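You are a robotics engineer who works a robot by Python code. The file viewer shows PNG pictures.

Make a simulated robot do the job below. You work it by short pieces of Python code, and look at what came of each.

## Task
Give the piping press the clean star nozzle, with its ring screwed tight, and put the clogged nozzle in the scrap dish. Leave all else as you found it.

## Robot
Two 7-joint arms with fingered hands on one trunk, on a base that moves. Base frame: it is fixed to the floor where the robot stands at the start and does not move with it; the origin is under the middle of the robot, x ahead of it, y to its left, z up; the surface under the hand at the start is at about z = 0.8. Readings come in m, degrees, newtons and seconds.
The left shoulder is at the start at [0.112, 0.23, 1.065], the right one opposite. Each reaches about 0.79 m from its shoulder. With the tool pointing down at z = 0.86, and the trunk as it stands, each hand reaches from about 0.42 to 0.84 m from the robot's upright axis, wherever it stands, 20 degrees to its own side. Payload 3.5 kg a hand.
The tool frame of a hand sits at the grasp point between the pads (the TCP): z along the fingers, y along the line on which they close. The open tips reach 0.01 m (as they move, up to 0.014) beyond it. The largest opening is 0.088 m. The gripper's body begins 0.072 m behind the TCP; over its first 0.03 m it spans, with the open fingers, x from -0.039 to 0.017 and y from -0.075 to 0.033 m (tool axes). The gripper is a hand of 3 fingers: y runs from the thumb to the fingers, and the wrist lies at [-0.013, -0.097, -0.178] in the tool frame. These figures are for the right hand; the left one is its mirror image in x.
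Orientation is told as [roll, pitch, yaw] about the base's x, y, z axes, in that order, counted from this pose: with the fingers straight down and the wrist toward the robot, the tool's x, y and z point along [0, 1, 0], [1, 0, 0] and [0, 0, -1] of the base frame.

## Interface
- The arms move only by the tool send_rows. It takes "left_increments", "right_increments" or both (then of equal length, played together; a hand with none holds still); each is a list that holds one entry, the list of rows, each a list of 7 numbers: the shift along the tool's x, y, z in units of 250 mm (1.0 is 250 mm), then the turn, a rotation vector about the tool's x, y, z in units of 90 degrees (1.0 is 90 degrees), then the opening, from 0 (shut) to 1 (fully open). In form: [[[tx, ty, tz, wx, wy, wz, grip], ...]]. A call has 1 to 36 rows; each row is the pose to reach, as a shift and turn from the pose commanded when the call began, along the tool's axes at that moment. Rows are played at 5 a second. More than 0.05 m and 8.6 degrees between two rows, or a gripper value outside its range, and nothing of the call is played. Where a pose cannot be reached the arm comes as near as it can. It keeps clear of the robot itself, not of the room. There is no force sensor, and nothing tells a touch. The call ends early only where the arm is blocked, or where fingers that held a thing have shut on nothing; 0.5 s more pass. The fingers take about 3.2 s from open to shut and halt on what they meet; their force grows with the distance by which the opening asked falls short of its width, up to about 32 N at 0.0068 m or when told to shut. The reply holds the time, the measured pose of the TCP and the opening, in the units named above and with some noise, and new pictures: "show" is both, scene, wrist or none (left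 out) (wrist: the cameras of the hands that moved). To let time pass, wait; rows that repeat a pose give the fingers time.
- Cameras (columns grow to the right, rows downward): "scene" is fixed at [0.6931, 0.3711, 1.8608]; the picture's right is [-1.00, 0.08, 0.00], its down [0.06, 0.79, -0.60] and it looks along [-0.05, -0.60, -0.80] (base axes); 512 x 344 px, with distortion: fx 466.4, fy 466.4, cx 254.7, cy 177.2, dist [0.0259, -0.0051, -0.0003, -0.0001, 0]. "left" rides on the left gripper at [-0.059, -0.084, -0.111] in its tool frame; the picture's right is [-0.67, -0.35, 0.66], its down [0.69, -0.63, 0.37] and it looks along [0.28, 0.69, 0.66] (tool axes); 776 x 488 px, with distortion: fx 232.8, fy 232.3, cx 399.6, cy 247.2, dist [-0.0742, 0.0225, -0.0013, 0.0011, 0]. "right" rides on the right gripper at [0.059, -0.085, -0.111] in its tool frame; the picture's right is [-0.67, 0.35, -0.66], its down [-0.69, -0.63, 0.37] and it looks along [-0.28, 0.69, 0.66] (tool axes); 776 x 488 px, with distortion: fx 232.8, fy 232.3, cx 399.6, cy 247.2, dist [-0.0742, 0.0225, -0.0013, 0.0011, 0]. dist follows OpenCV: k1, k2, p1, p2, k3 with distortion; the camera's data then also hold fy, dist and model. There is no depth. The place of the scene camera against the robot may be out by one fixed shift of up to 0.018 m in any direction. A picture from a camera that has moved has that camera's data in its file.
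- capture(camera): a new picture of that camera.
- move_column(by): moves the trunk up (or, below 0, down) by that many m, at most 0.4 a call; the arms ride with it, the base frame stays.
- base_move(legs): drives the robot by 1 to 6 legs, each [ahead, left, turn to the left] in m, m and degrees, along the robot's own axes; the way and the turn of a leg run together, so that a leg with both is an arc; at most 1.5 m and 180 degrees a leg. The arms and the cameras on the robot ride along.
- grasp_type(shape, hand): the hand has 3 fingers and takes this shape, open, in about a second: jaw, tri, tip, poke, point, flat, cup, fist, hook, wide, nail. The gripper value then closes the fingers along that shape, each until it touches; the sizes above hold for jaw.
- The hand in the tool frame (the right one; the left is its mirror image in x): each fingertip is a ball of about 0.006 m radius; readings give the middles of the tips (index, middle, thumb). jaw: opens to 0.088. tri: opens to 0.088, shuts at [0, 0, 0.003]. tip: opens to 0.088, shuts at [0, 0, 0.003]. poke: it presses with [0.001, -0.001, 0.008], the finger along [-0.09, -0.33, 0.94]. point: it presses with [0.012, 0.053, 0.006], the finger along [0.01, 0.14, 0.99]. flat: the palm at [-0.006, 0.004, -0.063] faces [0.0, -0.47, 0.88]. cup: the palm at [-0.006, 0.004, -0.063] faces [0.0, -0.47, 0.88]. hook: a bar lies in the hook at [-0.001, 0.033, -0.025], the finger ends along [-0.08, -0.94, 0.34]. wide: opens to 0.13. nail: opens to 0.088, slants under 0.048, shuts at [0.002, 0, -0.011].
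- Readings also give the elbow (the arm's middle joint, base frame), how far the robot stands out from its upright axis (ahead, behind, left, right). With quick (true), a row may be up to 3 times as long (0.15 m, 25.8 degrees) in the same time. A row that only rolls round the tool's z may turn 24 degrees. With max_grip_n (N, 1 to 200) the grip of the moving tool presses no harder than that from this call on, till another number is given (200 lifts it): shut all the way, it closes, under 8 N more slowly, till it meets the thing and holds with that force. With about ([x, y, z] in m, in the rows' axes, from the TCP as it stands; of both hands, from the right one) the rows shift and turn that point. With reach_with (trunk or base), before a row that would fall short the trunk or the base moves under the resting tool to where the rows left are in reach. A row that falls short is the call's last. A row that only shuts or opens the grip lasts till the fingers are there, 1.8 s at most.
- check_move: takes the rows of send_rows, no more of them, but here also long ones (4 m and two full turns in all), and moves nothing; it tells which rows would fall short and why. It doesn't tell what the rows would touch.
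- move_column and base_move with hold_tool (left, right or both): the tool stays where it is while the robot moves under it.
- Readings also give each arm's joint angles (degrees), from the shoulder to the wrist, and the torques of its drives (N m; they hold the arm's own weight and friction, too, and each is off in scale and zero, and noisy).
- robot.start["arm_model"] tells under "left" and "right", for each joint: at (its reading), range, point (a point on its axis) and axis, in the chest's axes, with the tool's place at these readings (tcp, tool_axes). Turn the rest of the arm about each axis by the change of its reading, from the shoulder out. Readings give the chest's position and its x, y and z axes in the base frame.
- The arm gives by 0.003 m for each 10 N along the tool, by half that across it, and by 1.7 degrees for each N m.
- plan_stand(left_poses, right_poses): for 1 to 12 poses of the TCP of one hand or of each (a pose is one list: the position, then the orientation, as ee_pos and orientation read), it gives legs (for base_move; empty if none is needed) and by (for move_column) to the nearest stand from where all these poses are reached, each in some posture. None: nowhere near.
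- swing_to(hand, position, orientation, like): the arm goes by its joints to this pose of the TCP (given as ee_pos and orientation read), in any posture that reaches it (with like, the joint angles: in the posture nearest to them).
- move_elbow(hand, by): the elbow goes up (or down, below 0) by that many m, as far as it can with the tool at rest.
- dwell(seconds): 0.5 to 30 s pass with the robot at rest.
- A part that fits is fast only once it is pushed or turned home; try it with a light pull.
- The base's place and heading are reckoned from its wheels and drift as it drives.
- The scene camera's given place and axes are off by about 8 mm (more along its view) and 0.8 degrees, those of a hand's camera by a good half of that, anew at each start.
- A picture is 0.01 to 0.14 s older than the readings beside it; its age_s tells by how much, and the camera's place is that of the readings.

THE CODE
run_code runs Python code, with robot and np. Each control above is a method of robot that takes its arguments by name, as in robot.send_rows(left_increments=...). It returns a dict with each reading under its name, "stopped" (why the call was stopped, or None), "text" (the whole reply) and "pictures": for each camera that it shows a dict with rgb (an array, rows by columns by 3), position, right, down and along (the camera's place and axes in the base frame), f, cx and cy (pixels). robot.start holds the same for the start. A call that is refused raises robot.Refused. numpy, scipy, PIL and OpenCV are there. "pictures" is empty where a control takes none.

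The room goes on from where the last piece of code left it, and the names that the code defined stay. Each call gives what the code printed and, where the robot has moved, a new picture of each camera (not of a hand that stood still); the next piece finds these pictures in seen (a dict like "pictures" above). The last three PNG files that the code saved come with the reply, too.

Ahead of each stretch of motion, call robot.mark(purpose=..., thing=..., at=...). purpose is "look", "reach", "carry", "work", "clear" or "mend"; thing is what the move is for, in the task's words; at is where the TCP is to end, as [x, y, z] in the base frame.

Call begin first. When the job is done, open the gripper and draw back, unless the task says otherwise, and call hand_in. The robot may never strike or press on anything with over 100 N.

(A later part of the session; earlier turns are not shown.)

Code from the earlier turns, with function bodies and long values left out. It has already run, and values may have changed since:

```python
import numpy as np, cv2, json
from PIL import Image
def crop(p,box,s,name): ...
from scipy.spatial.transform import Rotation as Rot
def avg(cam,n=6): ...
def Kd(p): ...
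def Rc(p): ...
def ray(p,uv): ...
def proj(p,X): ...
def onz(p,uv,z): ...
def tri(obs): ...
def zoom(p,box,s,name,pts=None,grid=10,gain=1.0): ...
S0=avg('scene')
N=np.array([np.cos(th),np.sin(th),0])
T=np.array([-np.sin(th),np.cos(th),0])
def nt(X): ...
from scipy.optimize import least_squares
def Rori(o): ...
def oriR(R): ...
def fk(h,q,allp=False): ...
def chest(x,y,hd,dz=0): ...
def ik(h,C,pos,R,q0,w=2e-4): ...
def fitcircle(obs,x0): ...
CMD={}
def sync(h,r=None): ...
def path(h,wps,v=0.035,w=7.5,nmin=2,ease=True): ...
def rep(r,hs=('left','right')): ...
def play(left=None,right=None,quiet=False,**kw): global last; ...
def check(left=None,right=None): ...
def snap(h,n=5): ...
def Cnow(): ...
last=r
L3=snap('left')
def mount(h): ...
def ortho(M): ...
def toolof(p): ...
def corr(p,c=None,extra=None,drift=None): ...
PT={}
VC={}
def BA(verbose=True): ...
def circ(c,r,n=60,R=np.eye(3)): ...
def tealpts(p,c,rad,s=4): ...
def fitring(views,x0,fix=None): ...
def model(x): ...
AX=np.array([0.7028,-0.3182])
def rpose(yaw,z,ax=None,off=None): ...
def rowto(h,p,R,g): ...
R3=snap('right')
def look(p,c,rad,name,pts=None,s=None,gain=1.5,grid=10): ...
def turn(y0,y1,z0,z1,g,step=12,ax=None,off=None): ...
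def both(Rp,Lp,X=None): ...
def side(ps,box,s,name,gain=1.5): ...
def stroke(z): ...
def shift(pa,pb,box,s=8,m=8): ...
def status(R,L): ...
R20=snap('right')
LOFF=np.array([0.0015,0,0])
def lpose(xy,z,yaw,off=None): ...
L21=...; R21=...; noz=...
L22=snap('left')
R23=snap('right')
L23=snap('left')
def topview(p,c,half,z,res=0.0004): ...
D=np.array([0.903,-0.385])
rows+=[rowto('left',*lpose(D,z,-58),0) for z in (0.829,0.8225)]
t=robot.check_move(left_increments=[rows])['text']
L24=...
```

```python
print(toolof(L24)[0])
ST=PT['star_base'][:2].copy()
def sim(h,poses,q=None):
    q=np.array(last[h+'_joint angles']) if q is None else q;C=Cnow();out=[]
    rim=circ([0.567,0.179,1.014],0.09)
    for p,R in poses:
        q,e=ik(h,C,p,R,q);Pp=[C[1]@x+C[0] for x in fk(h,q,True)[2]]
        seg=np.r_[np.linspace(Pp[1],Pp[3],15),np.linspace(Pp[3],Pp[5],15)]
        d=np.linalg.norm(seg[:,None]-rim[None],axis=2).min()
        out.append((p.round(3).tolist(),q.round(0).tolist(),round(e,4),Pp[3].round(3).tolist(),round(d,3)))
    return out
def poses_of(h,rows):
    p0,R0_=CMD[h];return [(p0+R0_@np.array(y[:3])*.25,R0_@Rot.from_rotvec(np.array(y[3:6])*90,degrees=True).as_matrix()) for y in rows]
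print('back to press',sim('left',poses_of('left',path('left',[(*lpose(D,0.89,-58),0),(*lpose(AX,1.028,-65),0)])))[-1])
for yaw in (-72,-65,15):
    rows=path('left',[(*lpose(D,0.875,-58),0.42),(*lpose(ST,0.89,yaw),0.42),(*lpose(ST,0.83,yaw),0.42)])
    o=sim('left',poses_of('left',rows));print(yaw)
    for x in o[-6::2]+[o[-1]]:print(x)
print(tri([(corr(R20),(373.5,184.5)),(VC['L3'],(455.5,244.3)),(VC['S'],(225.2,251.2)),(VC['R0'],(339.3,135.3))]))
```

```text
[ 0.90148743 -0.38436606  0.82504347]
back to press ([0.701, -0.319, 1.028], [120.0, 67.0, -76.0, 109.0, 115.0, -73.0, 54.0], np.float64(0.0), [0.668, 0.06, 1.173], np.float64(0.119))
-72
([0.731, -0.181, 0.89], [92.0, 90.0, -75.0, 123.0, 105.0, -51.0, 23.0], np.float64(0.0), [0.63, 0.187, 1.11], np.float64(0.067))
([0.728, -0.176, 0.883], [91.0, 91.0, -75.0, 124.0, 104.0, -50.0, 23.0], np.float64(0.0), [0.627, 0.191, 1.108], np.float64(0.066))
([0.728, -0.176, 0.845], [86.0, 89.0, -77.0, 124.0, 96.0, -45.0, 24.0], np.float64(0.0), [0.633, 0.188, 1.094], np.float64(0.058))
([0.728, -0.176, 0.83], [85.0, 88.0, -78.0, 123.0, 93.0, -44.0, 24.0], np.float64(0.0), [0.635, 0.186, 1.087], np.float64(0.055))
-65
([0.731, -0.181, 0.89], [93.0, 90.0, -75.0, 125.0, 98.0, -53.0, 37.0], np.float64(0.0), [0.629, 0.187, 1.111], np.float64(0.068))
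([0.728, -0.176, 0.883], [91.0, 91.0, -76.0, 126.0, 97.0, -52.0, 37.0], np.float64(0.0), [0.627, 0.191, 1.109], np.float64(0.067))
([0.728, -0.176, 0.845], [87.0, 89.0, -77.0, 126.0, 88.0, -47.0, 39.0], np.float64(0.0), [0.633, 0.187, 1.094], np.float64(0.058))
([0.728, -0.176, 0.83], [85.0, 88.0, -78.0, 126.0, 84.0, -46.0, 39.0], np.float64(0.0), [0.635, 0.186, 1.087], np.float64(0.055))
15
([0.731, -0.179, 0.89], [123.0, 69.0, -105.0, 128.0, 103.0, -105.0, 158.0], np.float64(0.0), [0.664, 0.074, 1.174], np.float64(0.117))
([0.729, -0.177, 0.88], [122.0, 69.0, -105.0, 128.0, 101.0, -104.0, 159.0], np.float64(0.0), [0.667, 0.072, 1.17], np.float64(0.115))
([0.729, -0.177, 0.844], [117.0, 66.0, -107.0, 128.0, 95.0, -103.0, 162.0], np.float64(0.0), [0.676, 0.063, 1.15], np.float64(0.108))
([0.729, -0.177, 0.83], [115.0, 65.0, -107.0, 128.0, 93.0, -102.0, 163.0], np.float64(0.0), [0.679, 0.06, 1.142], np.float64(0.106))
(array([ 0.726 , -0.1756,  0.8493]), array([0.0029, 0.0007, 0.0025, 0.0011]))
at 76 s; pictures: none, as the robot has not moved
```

```python
robot.mark(purpose='clear',thing='clogged nozzle',at=[0.902,-0.386,0.88])
play(left=[[0,0,0,0,0,0,0.42]])
L25=snap('left')
rows=path('left',[(*lpose(D,0.872,-58),0.42),(*lpose([0.86,-0.30],0.945,-42),0.42),(*lpose([0.765,-0.19],0.94,-8),0.42),(*lpose(ST,0.878,8),0.42)],v=0.035)
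t=robot.check_move(left_increments=[rows])['text'];print(len(rows),t)
ps=poses_of('left',rows)
for (p,R),o in zip(ps,sim('left',ps)):
    c=p+R@mount('left')[0];print(p.round(3),'cam',c.round(3),round(np.linalg.norm(c[:2]-AX),3),o[3:])
if 'short' not in t:
    robot.mark(purpose='reach',thing='clean star nozzle',at=lpose(ST,0.828,8)[0].round(4).tolist())
    play(left=rows)
    L26=snap('left');R26=snap('right');S26=snap('scene')
    tp,tR=toolof(L26);print(tp,oriR(tR));tips=tp+L26['tips']@tR.T
    look(L26,[*ST,0.83],60,'a.png',np.r_[noz([*ST,0.810]),tips]);look(R26,[*ST,0.85],40,'b.png',np.r_[noz([*ST,0.810]),tips]);look(S26,[*D,0.815],40,'c.png')
```

```text
t 77.9 stopped None
left [0.9017, -0.3856, 0.8256] [-0.1, -0.2, -58.0] w 0.0348 elbow [0.6854, -0.0621, 1.037] 
  q [97.3, 37.7, -77.4, 52.0, 104.8, -54.1, 16.3] 
  tau [23.8, 4.84, 4.88, 0.14, -0.03, 0.2, 0.0] 
  tips [[-0.0054, 0.0247, 0.0047], [0.0099, 0.0241, 0.0046], [-0.0002, -0.025, 0.0031]] 
  cmd [ 0.9017 -0.3858  0.8225] [  0.   0. -58.]
15 every row is in reach
left fingertips at the last pose, as now bent (base frame): [[0.753, -0.178, 0.876], [0.75, -0.164, 0.876], [0.703, -0.18, 0.876]]
[ 0.902 -0.386  0.84 ] cam [ 0.807 -0.345  0.951] 0.107 ([0.688, -0.069, 1.042], np.float64(0.126))
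[ 0.902 -0.386  0.861] cam [ 0.807 -0.345  0.972] 0.107 ([0.689, -0.068, 1.052], np.float64(0.127))
[ 0.901 -0.384  0.881] cam [ 0.806 -0.344  0.992] 0.106 ([0.689, -0.065, 1.063], np.float64(0.127))
[ 0.895 -0.37   0.904] cam [ 0.798 -0.334  1.015] 0.097 ([0.692, -0.043, 1.08], np.float64(0.122))
[ 0.883 -0.345  0.927] cam [ 0.783 -0.317  1.038] 0.081 ([0.693, -0.01, 1.101], np.float64(0.113))
[ 0.867 -0.315  0.942] cam [ 0.766 -0.297  1.053] 0.066 ([0.69, 0.024, 1.119], np.float64(0.107))
[ 0.852 -0.29   0.945] cam [ 0.749 -0.282  1.056] 0.059 ([0.684, 0.05, 1.13], np.float64(0.102))
[ 0.833 -0.263  0.945] cam [ 0.73  -0.267  1.055] 0.058 ([0.677, 0.075, 1.139], np.float64(0.1))
[ 0.812 -0.236  0.944] cam [ 0.71  -0.253  1.055] 0.066 ([0.668, 0.096, 1.148], np.float64(0.099))
[ 0.791 -0.213  0.943] cam [ 0.692 -0.243  1.053] 0.076 ([0.659, 0.111, 1.156], np.float64(0.101))
[ 0.773 -0.197  0.941] cam [ 0.678 -0.238  1.052] 0.084 ([0.654, 0.117, 1.163], np.float64(0.103))
[ 0.758 -0.188  0.936] cam [ 0.668 -0.239  1.047] 0.086 ([0.653, 0.116, 1.168], np.float64(0.106))
[ 0.746 -0.182  0.918] cam [ 0.661 -0.241  1.029] 0.088 ([0.656, 0.109, 1.167], np.float64(0.107))
[ 0.736 -0.178  0.896] cam [ 0.657 -0.244  1.007] 0.087 ([0.661, 0.099, 1.163], np.float64(0.107))
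[ 0.729 -0.177  0.878] cam [ 0.654 -0.247  0.989] 0.086 ([0.667, 0.088, 1.159], np.float64(0.107))
t 82.1 stopped None
left [0.7276, -0.1767, 0.8794] [-0.1, 0.0, 7.8] w 0.0358 elbow [0.6577, 0.0881, 1.167] 
  q [120.3, 71.9, -103.5, 131.3, 96.1, -101.3, 152.1] 
  tau [15.41, 2.56, 5.07, -0.55, -0.54, -0.17, -0.02] 
  tips [[-0.0054, 0.0247, 0.0047], [0.0099, 0.0241, 0.0046], [0.0005, -0.0246, 0.0019]] 
  cmd [ 0.7292 -0.1772  0.878 ] [0. 0. 8.]
[ 0.72842549 -0.17648071  0.88076085] [-0.1252597  -0.12804533  7.933067  ]
at 82 s; pictures: scene, left, a.png, b.png, c.png
```

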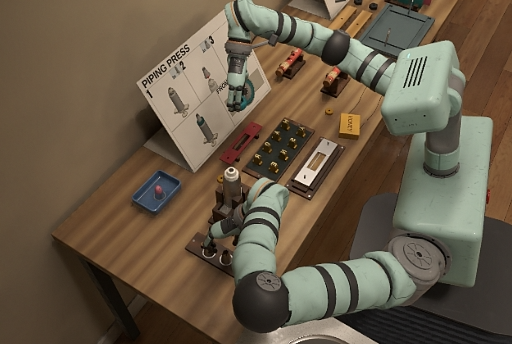

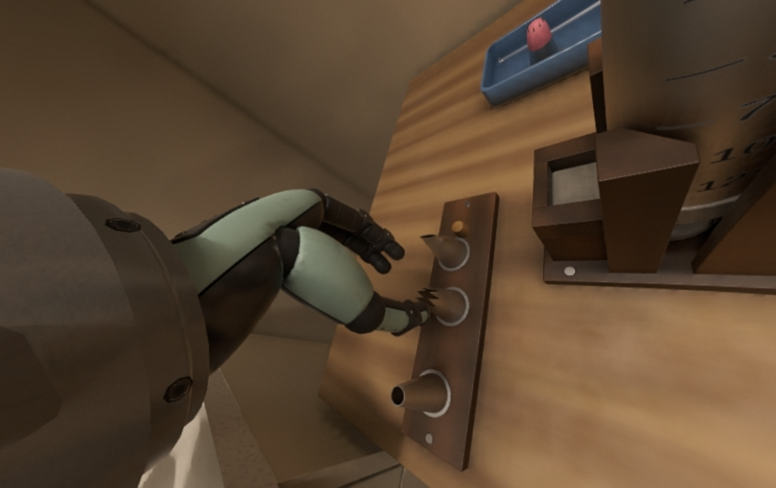

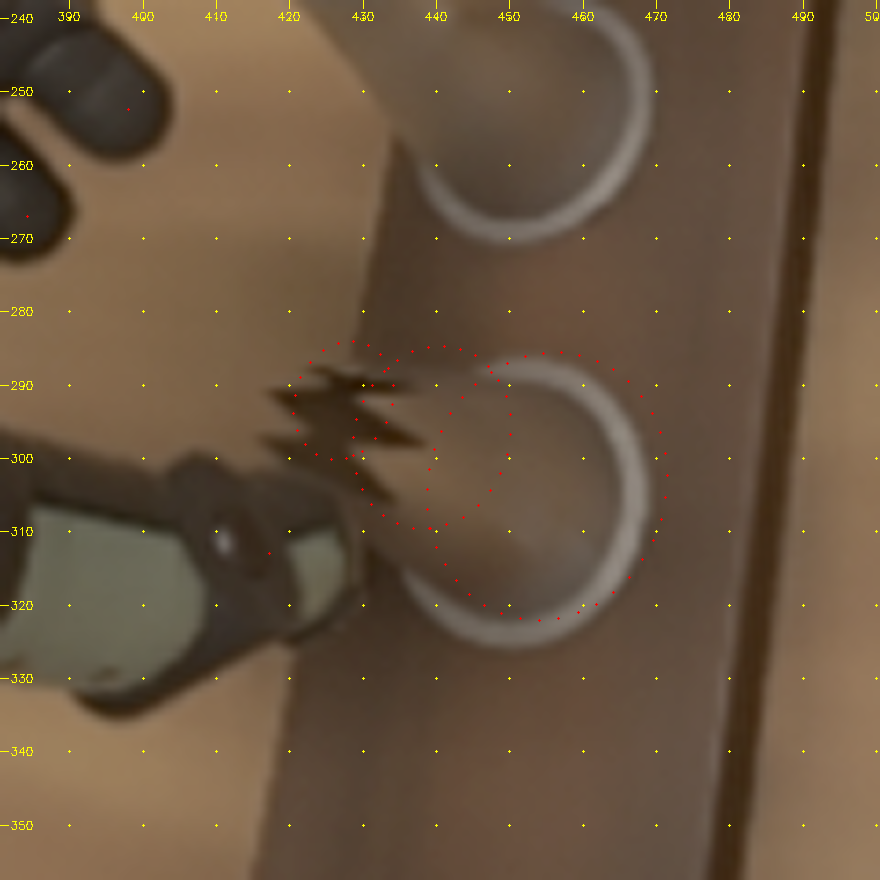

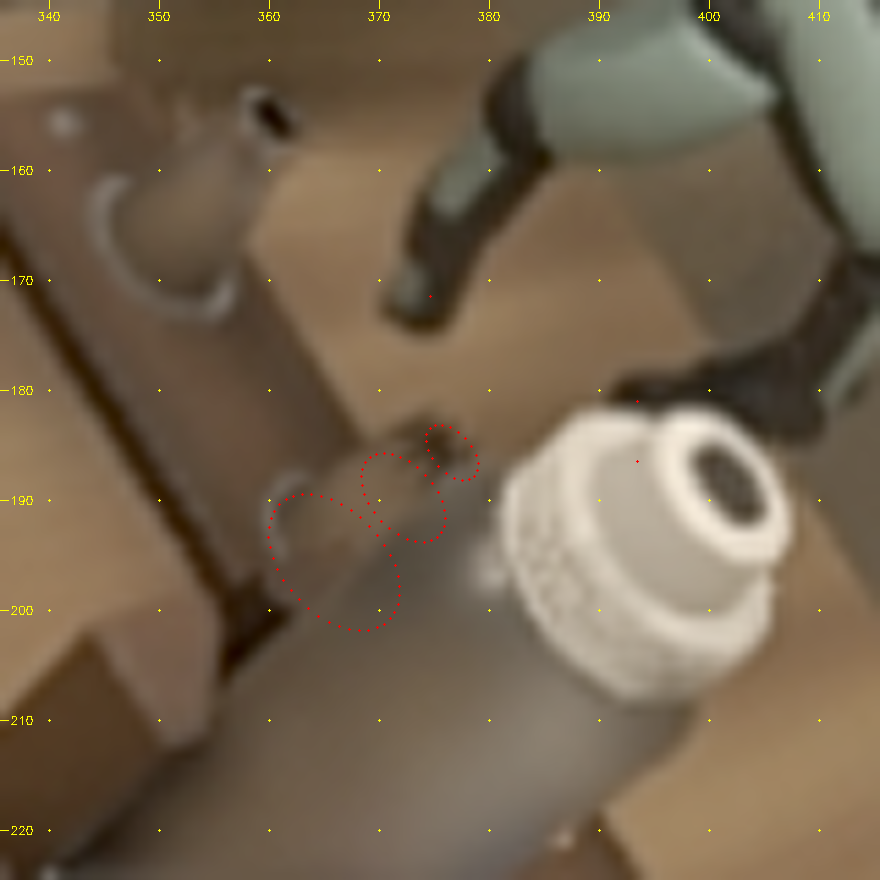

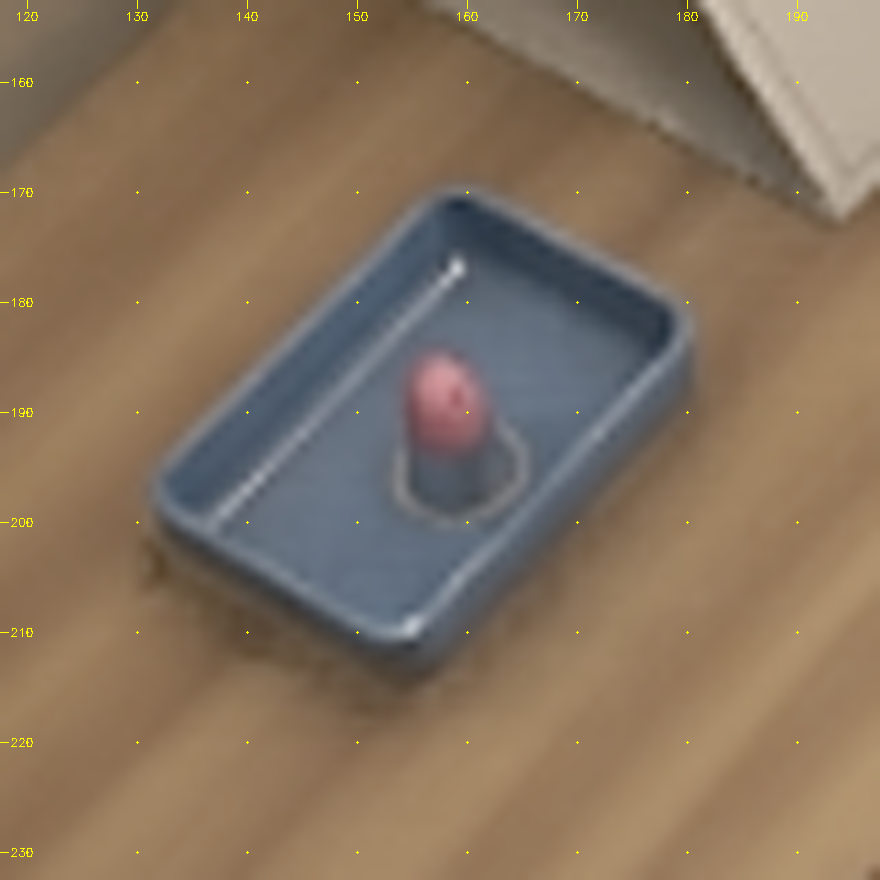

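```python
q=corr(L26)
fl=[(449,286),(458,287),(465,293),(469,304),(466,316),(458,324),(450,325.7),(441,323),(435.5,316)]
for z in (0.809,0.811,0.813):
    X=np.array([onz(q,uv,z)[:2] for uv in fl]);s=least_squares(lambda x:np.linalg.norm(X-x[:2],axis=1)-x[2],[*ST,0.015]);print(z,s.x.round(4),abs(s.fun).max().round(4))
    if z==0.811: ST2=s.x[:2].copy()
print(proj(q,[PT['screw1'],PT['screw2'],PT['hs1'],PT['round_tip']]))
assert np.linalg.norm(ST2-ST)<0.005
STc=ST2+np.array([0.0006,-0.0005])
play(left=path('left',[(*lpose(STc,0.8275,8),0.42)],v=0.016))
L27=snap('left');R27=snap('right')
tp,tR=toolof(L27);print(tp,oriR(tR));tips=tp+L27['tips']@tR.T
side([L21,L27],(345,230,465,335),6,'a.png');look(R27,[*ST,0.84],40,'b.png',np.r_[noz([*ST2,0.810]),tips])
```

```text
0.809 [ 0.7298 -0.1712  0.0172] 0.0004
0.811 [ 0.7289 -0.172   0.017 ] 0.0003
0.813 [ 0.7279 -0.1729  0.0168] 0.0003
[[432.32748342 436.38873708]
 [470.20454188 201.78121313]
 [574.40205949 268.5808558 ]
 [400.21689203 393.356428  ]]
t 83.3 stopped None
left [0.7274, -0.1745, 0.8293] [-0.1, 0.0, 7.8] w 0.0358 elbow [0.6725, 0.0846, 1.1375] 
  q [113.2, 69.1, -105.6, 130.8, 86.9, -99.2, 155.9] 
  tau [15.4, 2.92, 4.98, 0.26, -0.52, -0.13, -0.03] 
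  tips [[-0.0054, 0.0247, 0.0047], [0.0099, 0.0241, 0.0046], [0.0005, -0.0246, 0.0019]] 
  cmd [ 0.7297 -0.174   0.8275] [0. 0. 8.]
[ 0.72945419 -0.17336272  0.8273975 ] [-0.05246484 -0.10235101  7.77125223]
at 83 s; pictures: scene, left, a.png, b.png
```

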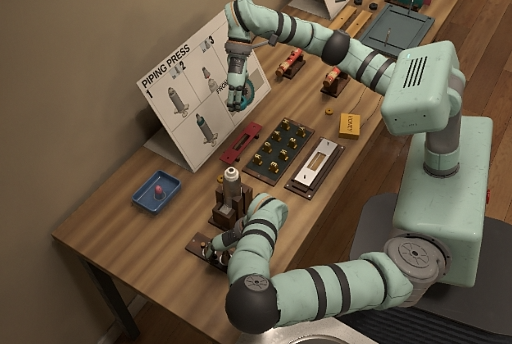

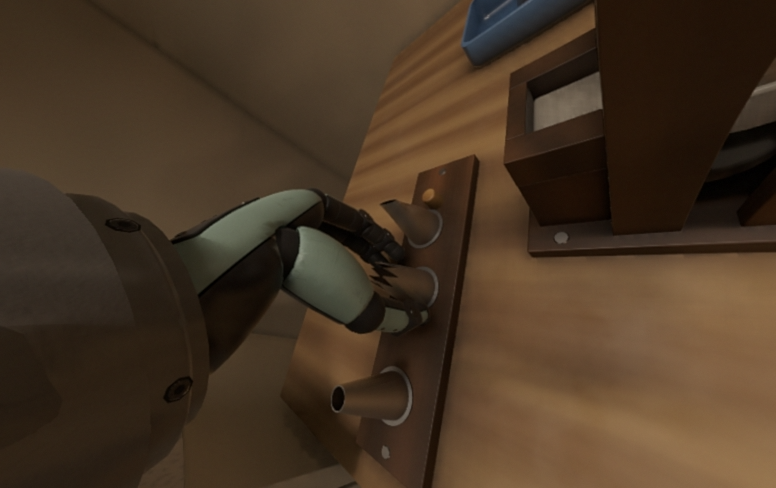

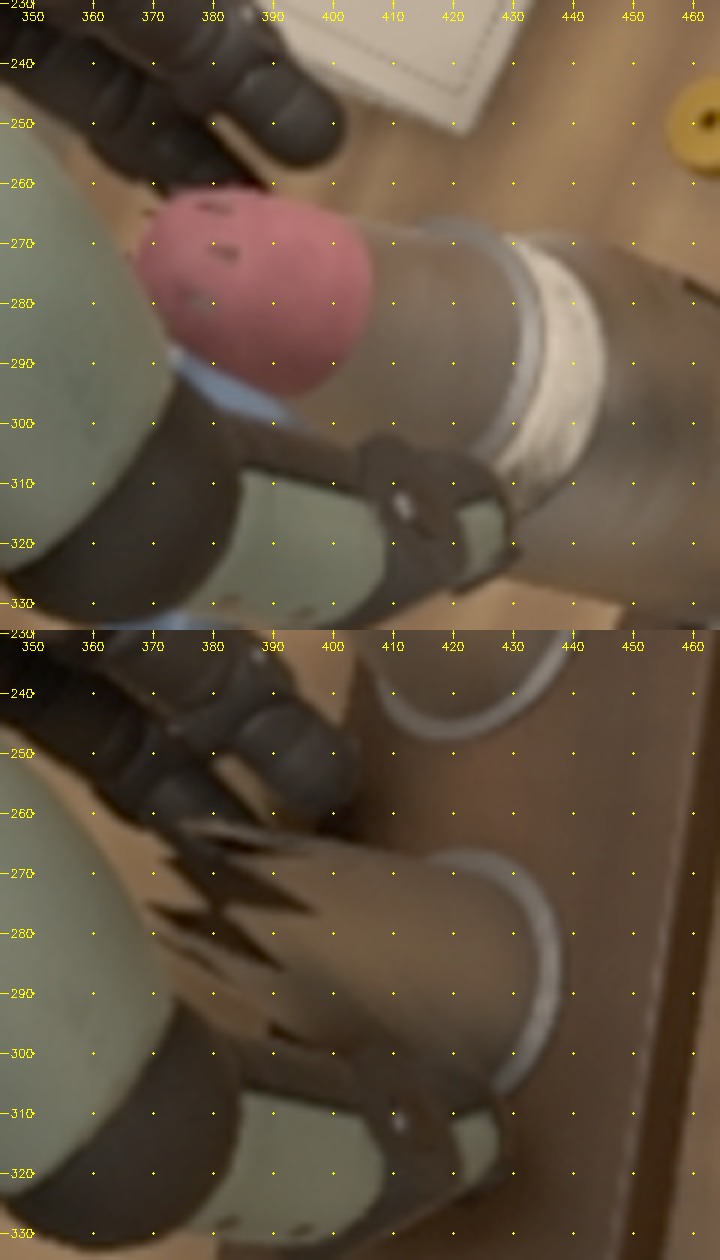

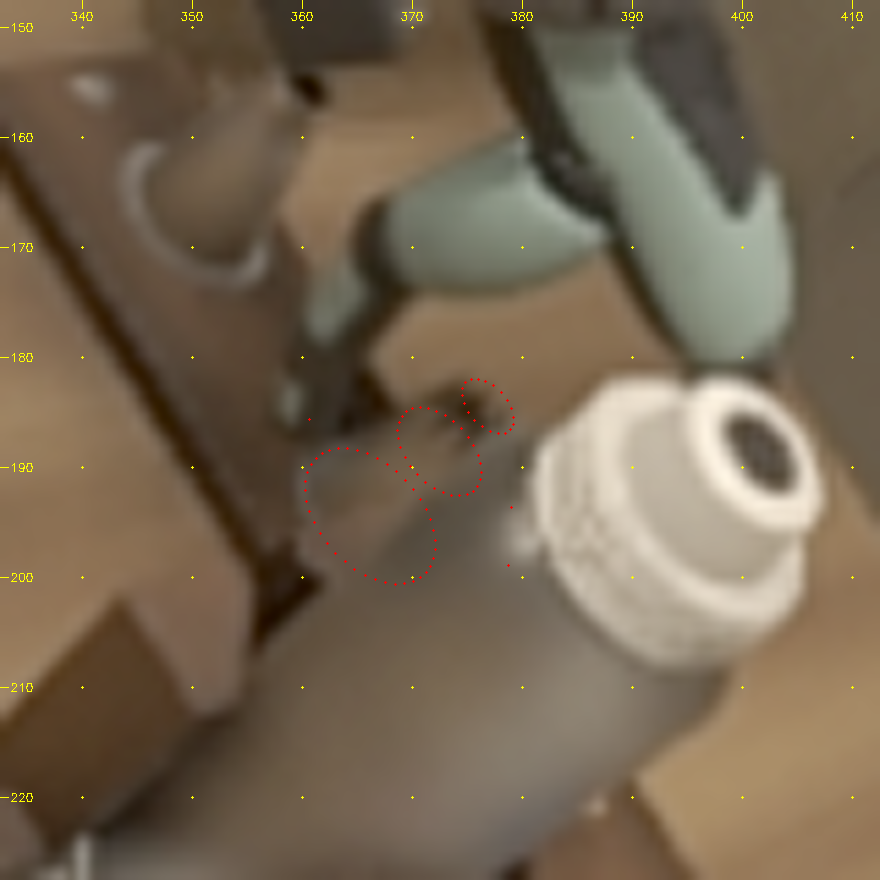

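```python
play(left=[[0,0,0,0,0,0,0.0]],max_grip_n=8)
L28=snap('left')
assert 0.012<last['left_width']<0.027
robot.mark(purpose='carry',thing='clean star nozzle',at=lpose(AX,0.994,-65)[0].round(4).tolist())
save=CMD['left']
rows=[rowto('left',*lpose(STc,z,8),0.0) for z in (0.832,0.840,0.850)]
CMD['left']=lpose(STc,0.85,8)
ps=poses_of('left',path('left',[(*lpose(STc,0.89,8),0),(*lpose([0.722,-0.21],1.0,-22),0),(*lpose(AX+[0.001,0.012],1.028,-60),0),(*lpose(AX,1.016,-65),0)],v=0.03))
CMD['left']=save
rows+=[rowto('left',p,R,0) for p,R in ps]
for (p,R),o in zip(ps,sim('left',ps)):
    c=p+R@mount('left')[0];print(p.round(3),'cam',c.round(3),round(np.linalg.norm(c[:2]-AX),3),o[3:])
t=robot.check_move(left_increments=[rows])['text'];print(len(rows),t)
if 'short' not in t:
    play(left=rows)
    L29=snap('left');R29=snap('right')
    tp,tR=toolof(L29);print(tp,oriR(tR))
    side([L22,L28,L29],(345,240,475,325),5,'a.png');look(R29,[*AX,1.0],40,'b.png',np.r_[noz([*AX,0.997]),circ([*AX,0.987],0.005,20)])
```

```text
t 84.9 stopped None
left [0.7273, -0.1746, 0.8292] [-0.1, 0.0, 7.8] w 0.0131 elbow [0.6725, 0.0846, 1.1375] 
  q [113.2, 69.1, -105.6, 130.9, 86.9, -99.2, 155.8] 
  tau [14.97, 2.83, 4.67, -0.01, -0.51, -0.1, -0.01] 
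  tips [[-0.0049, 0.0119, 0.004], [0.0092, 0.0097, 0.0029], [-0.0001, -0.0171, 0.0025]] 
  cmd [ 0.7297 -0.174   0.8275] [0. 0. 8.]
[ 0.73  -0.174  0.862] cam [ 0.654 -0.244  0.973] 0.089 ([0.669, 0.086, 1.153], np.float64(0.104))
[ 0.73  -0.174  0.876] cam [ 0.654 -0.244  0.987] 0.089 ([0.666, 0.09, 1.161], np.float64(0.107))
[ 0.73  -0.174  0.893] cam [ 0.654 -0.244  1.004] 0.089 ([0.661, 0.093, 1.169], np.float64(0.11))
[ 0.729 -0.176  0.913] cam [ 0.651 -0.244  1.024] 0.091 ([0.656, 0.099, 1.177], np.float64(0.113))
[ 0.728 -0.181  0.937] cam [ 0.645 -0.242  1.048] 0.095 ([0.65, 0.107, 1.184], np.float64(0.115))
[ 0.726 -0.189  0.961] cam [ 0.637 -0.24   1.072] 0.102 ([0.644, 0.115, 1.188], np.float64(0.115))
[ 0.724 -0.198  0.983] cam [ 0.628 -0.237  1.094] 0.11 ([0.641, 0.121, 1.19], np.float64(0.115))
[ 0.722 -0.209  0.998] cam [ 0.622 -0.235  1.109] 0.116 ([0.64, 0.124, 1.189], np.float64(0.115))
[ 0.72  -0.22   1.006] cam [ 0.617 -0.235  1.116] 0.119 ([0.641, 0.122, 1.188], np.float64(0.114))
[ 0.716 -0.233  1.012] cam [ 0.613 -0.238  1.123] 0.12 ([0.644, 0.117, 1.187], np.float64(0.115))
[ 0.713 -0.249  1.018] cam [ 0.61  -0.242  1.129] 0.12 ([0.648, 0.109, 1.186], np.float64(0.115))
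[ 0.71  -0.264  1.022] cam [ 0.608 -0.248  1.133] 0.118 ([0.653, 0.099, 1.184], np.float64(0.115))
[ 0.707 -0.279  1.025] cam [ 0.607 -0.253  1.136] 0.116 ([0.657, 0.089, 1.181], np.float64(0.116))
[ 0.705 -0.292  1.027] cam [ 0.607 -0.258  1.138] 0.113 ([0.661, 0.08, 1.178], np.float64(0.116))
[ 0.703 -0.303  1.028] cam [ 0.608 -0.262  1.139] 0.11 ([0.665, 0.072, 1.175], np.float64(0.116))
[ 0.702 -0.312  1.025] cam [ 0.61  -0.265  1.136] 0.107 ([0.669, 0.065, 1.17], np.float64(0.116))
[ 0.701 -0.319  1.016] cam [ 0.612 -0.267  1.127] 0.104 ([0.672, 0.06, 1.163], np.float64(0.114))
20 every row is in reach
left fingertips at the last pose, as now bent (base frame): [[0.7, -0.331, 1.014], [0.712, -0.324, 1.015], [0.692, -0.303, 1.014]]
t 89.5 stopped None
left [0.6993, -0.3183, 1.0177] [0.0, -0.3, -65.0] w 0.0149 elbow [0.6659, 0.0644, 1.1696] 
  q [117.6, 67.0, -75.3, 111.0, 112.3, -73.1, 55.8] 
  tau [16.23, 3.27, 6.27, -1.26, -0.37, 0.19, 0.09] 
  tips [[-0.0056, 0.0102, 0.0031], [0.0092, 0.0097, 0.0029], [0.0002, -0.017, 0.0022]] 
  cmd [ 0.7014 -0.3188  1.016 ] [  0.   0. -65.]
[ 0.69989676 -0.31669891  1.01744488] [ 1.44693768e-02 -2.22649644e-01 -6.48662600e+01]
at 89 s; pictures: scene, left, a.png, b.png
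```

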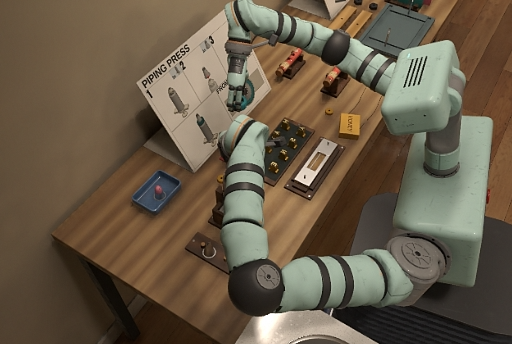

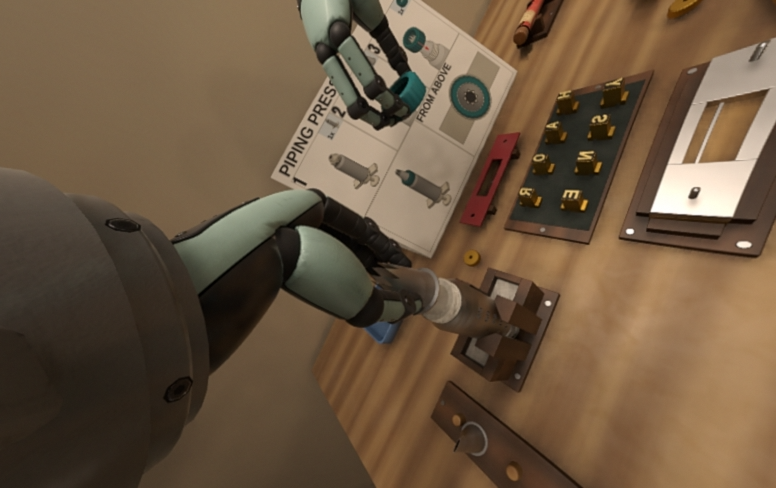

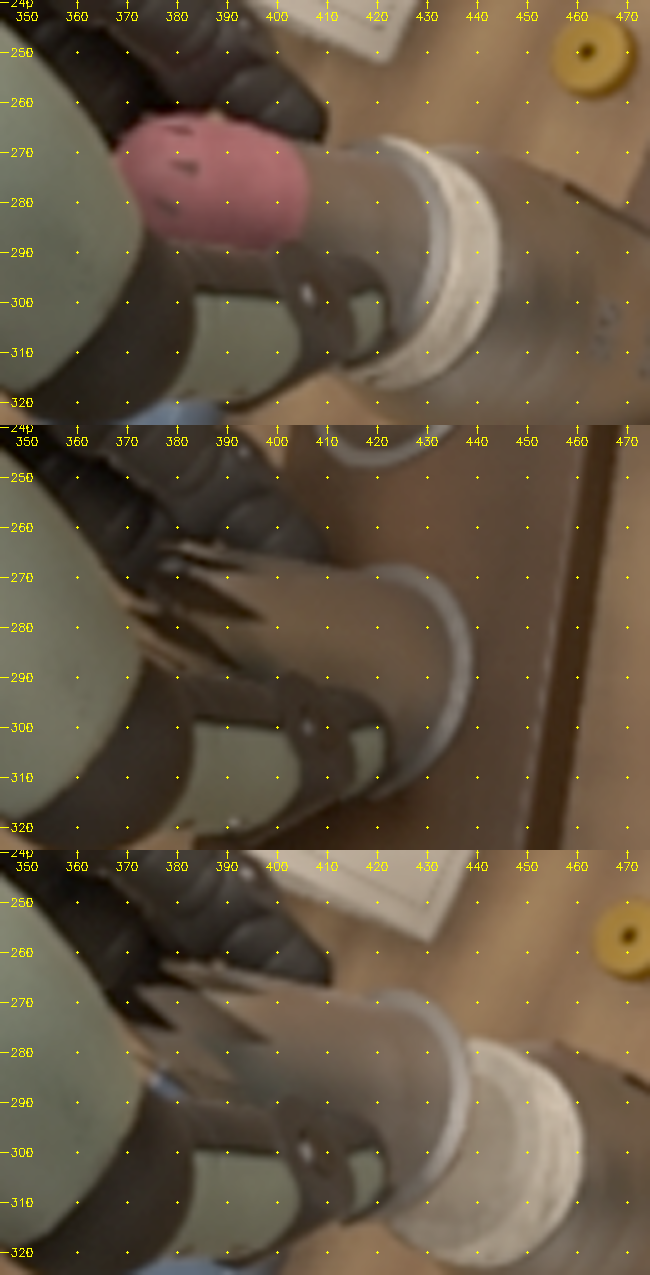

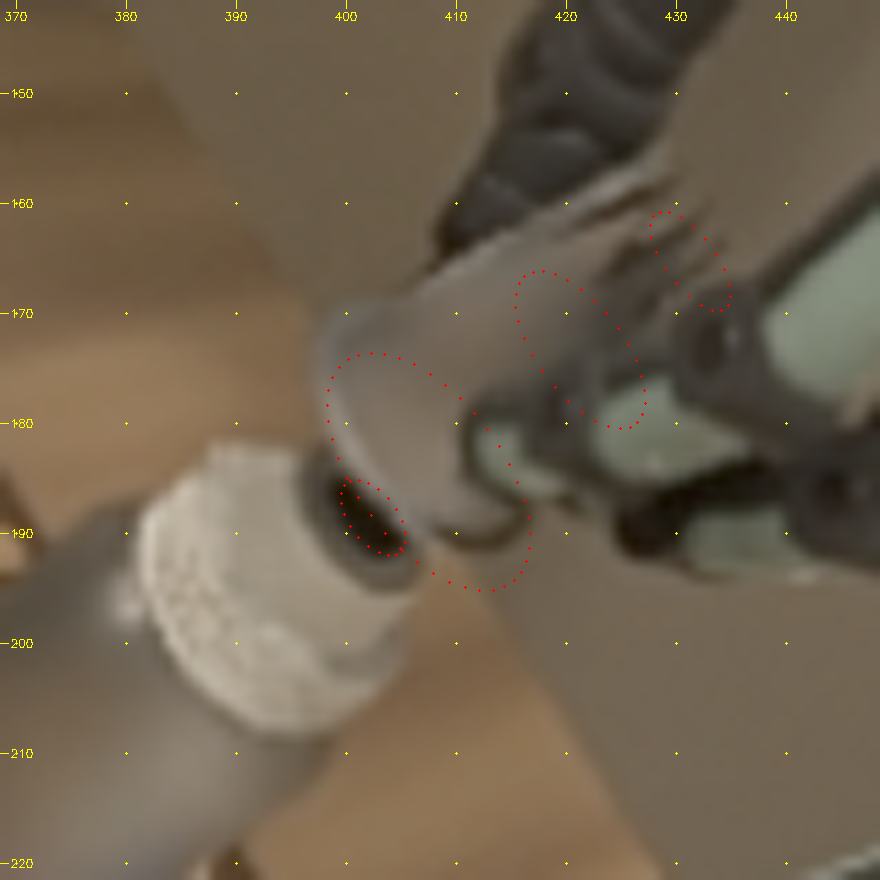

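```python
def fitc(obs,x0,r=None):
    def f(x):
        out=[]
        for q,uvs in obs:
            c=proj(q,circ(x[:3],x[3] if r is None else r,360)).astype(np.float32)
            out+=[cv2.pointPolygonTest(c,(float(u),float(v)),True) for u,v in uvs]
        return out
    s=least_squares(f,x0,diff_step=1e-4 ,x_scale=0.001);return s.x.round(4),np.round(s.fun,1)
ql,qr=corr(L29),corr(R29)
fR=[(400,168.5),(397.3,173),(397.5,178),(400,183),(404,187.5),(408.5,190.3),(412,191.3)]
fL=[(424,267.3),(431,270),(436,277),(438.3,287),(437,297),(432,306),(423,312.5)]
nL=[(442,277.5),(453,282),(459.5,291),(461,301),(457,313),(448,321),(438,323),(427,319.5)]
nR=[(382,187.5),(381,192),(382.3,198),(386,203.5),(391,207.2),(396,208.3),(399.5,206.7)]
fl,e=fitc([(ql,fL),(qr,fR)],[0.70,-0.315,0.998,0.016]);print(fl,e)
nk,e=fitc([(ql,nL),(qr,nR)],[0.703,-0.318,0.963,0.017]);print(nk,e)
pts=np.r_[noz(fl[:3]),circ(nk[:3],nk[3]),circ(nk[:3]+[0,0,0.010],0.0165)]
look(L29,[*AX,0.995],55,'a.png',pts);look(R29,[*AX,1.0],35,'b.png',pts)
```

```text
[ 0.6997 -0.3149  0.9992  0.0163] [-0.2 -0.   0.6  0.4 -0.2 -0.2  0.2 -0.6  0.  -0.5 -0.5 -0.3  0.1  0.3]
[ 0.7036 -0.3164  0.9649  0.0182] [-0.6  0.6  0.4 -0.1 -0.1  0.3  0.4 -1.1 -0.2 -0.3 -0.7 -0.7 -0.3  0.5
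  1.3]
at 89 s; pictures: a.png, b.png
```

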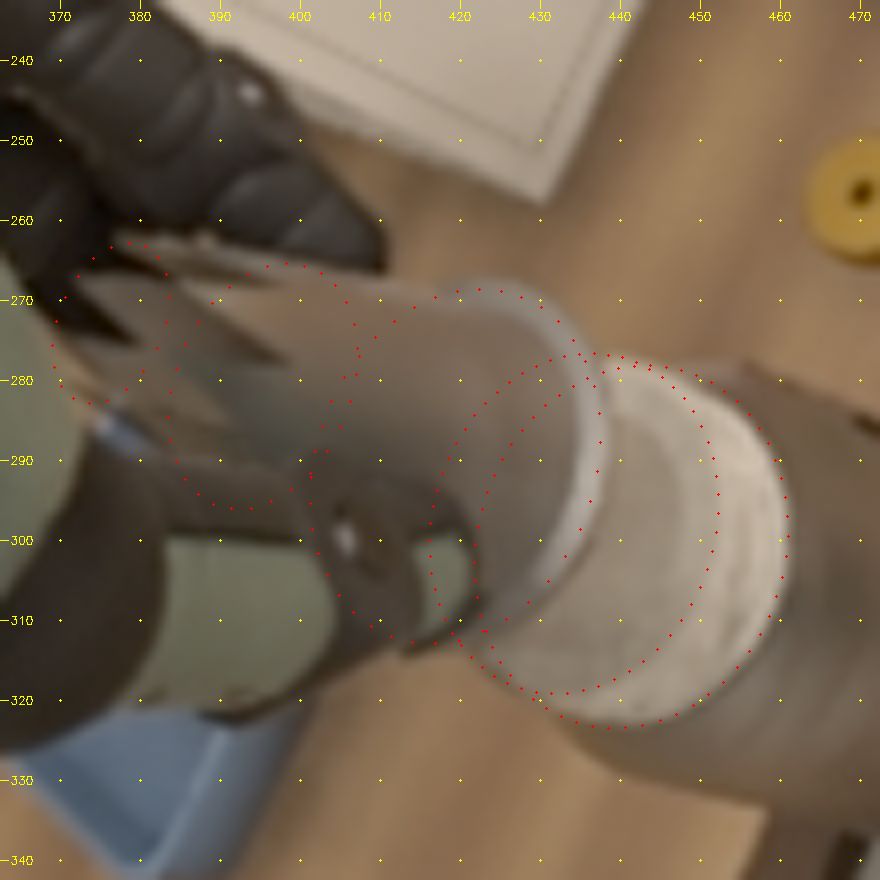

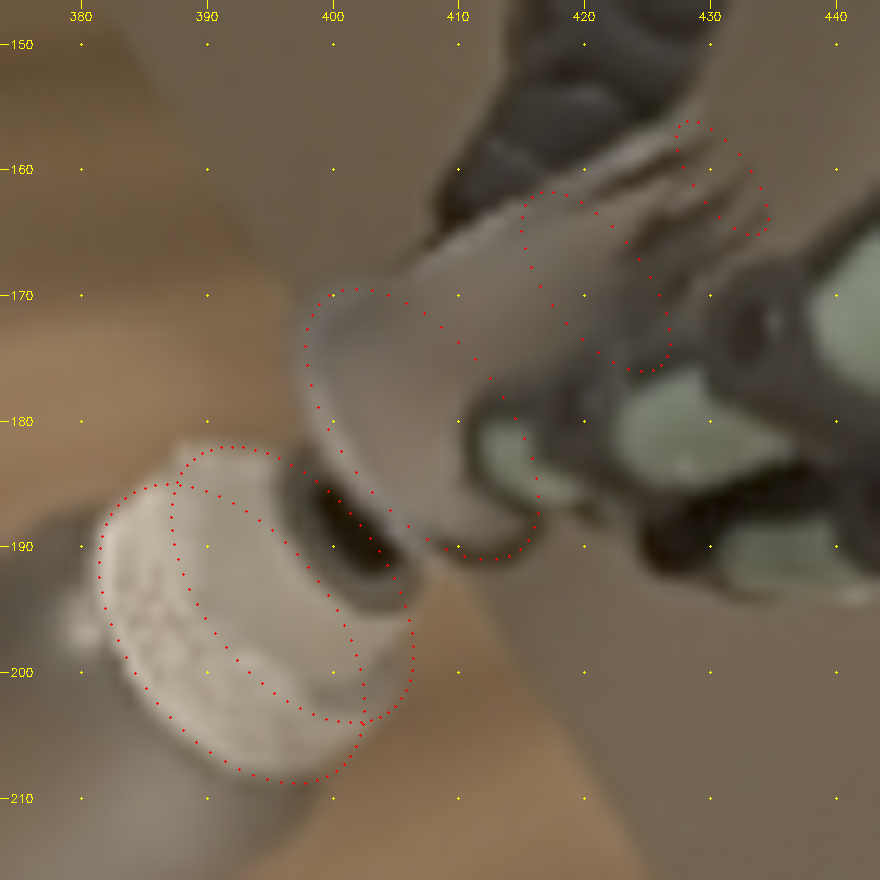

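```python
AX2=AX+np.array([0.003,-0.0022])
rows=[rowto('left',*lpose(AX2,z,-65),0.0) for z in (1.013,1.007,1.001,0.996,0.993,0.9912)]
play(left=rows)
L30=snap('left');R30=snap('right')
tp,tR=toolof(L30);print(tp,oriR(tR))
side([L22,L30],(345,240,475,325),7,'a.png');side([R21,R30],(370,155,435,220),9,'b.png')
```

```text
t 90.8 stopped None
left [0.704, -0.3212, 0.9932] [0.0, -0.4, -64.8] w 0.0151 elbow [0.6742, 0.0618, 1.1595] 
  q [114.6, 66.3, -76.0, 111.8, 108.0, -70.7, 56.3] 
  tau [15.86, 2.83, 5.97, -1.04, -0.24, 0.34, -0.03] 
  tips [[-0.0056, 0.0102, 0.0031], [0.0092, 0.0097, 0.0029], [0.0002, -0.017, 0.0022]] 
  cmd [ 0.7044 -0.321   0.9912] [  0.   0. -65.]
[ 0.70417542 -0.32020283  0.99348246] [-4.81495178e-02 -2.24009386e-01 -6.47701615e+01]
at 91 s; pictures: scene, left, a.png, b.png
```

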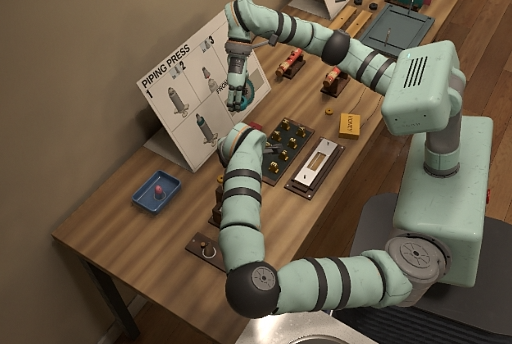

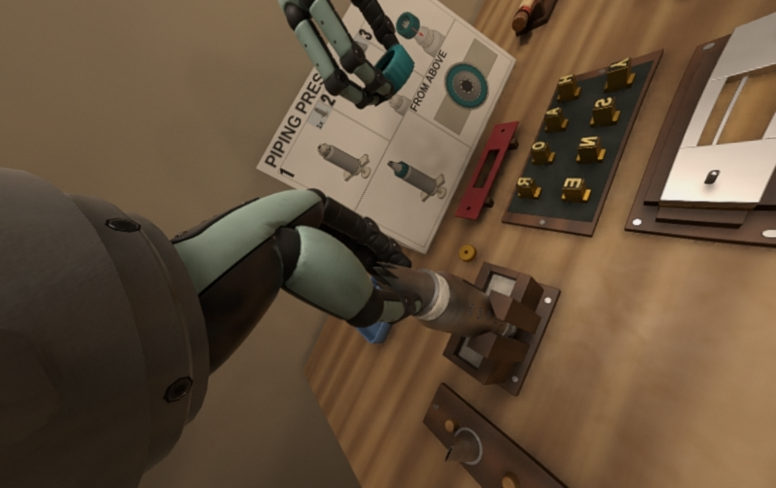

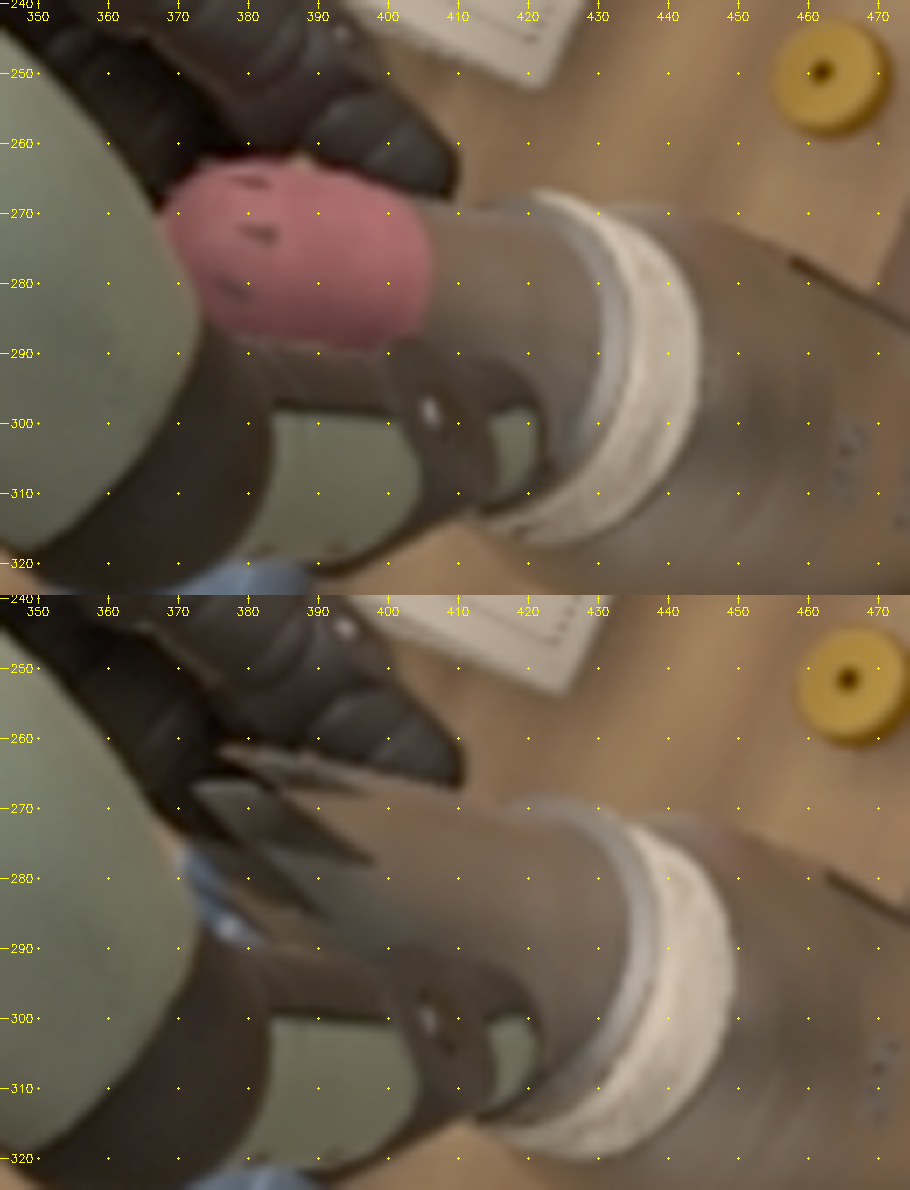

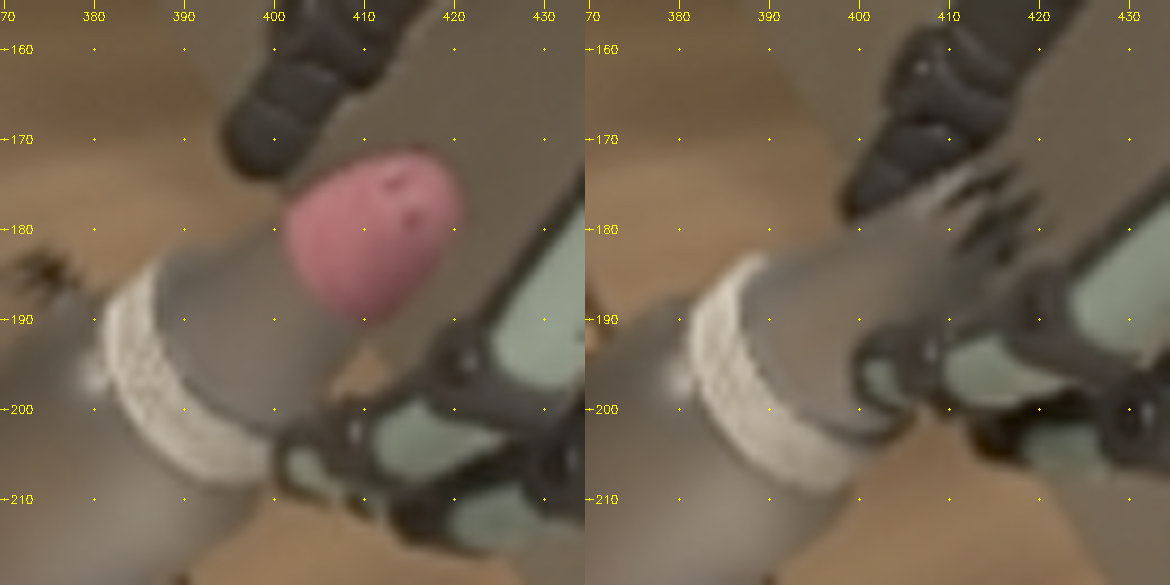

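```python
robot.mark(purpose='clear',thing='clean star nozzle',at=[0.67,-0.07,1.05])
play(left=[[0,0,0,0,0,0,0.48]])
L31=snap('left');R31=snap('right')
rows=path('left',[(*lpose(AX2,1.04,-65),0.5),(*lpose(AX2+[-0.006,0.05],1.055,-64),0.55),([0.67,-0.07,1.05],[0,0,-60],0.55)],v=0.033)
print([o[3:] for o in sim('left',poses_of('left',rows))][::2])
play(left=rows)
L32=snap('left');R32=snap('right')
side([R20,R32],(370,155,435,220),9,'a.png')
zoom(L31,(335,30,435,120),10,'b.png',gain=1.6)
side([R20,R32],(345,255,430,335),7,'c.png')
```

```text
t 92.2 stopped None
left [0.704, -0.3217, 0.9929] [-0.1, -0.4, -64.8] w 0.0416 elbow [0.6742, 0.0618, 1.1595] 
  q [114.6, 66.3, -76.0, 111.8, 108.0, -70.7, 56.3] 
  tau [17.27, 3.35, 6.29, -1.13, -0.25, 0.16, 0.03] 
  tips [[-0.0056, 0.0276, 0.0039], [0.009, 0.0264, 0.0033], [-0.0006, -0.0275, 0.0019]] 
  cmd [ 0.7044 -0.321   0.9912] [  0.   0. -65.]
[([0.673, 0.058, 1.162], np.float64(0.114)), ([0.667, 0.061, 1.177], np.float64(0.12)), ([0.647, 0.122, 1.178], np.float64(0.109)), ([0.614, 0.179, 1.171], np.float64(0.101)), ([0.57, 0.228, 1.163], np.float64(0.097)), ([0.527, 0.26, 1.153], np.float64(0.096))]
t 95.1 stopped None
left [0.6684, -0.0694, 1.0504] [0.1, -0.2, -60.0] w 0.0476 elbow [0.507, 0.2698, 1.153] 
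  q [113.9, 118.5, -67.4, 132.3, 140.1, -78.1, 31.3] 
  tau [4.85, -0.29, 4.45, -2.45, -0.17, 0.24, 0.0] 
  tips [[-0.0045, 0.0303, 0.0029], [0.0078, 0.0294, 0.0031], [-0.0002, -0.0315, 0.003]] 
  cmd [ 0.67 -0.07  1.05] [  0.   0. -60.]
at 95 s; pictures: scene, left, a.png, b.png, c.png
```

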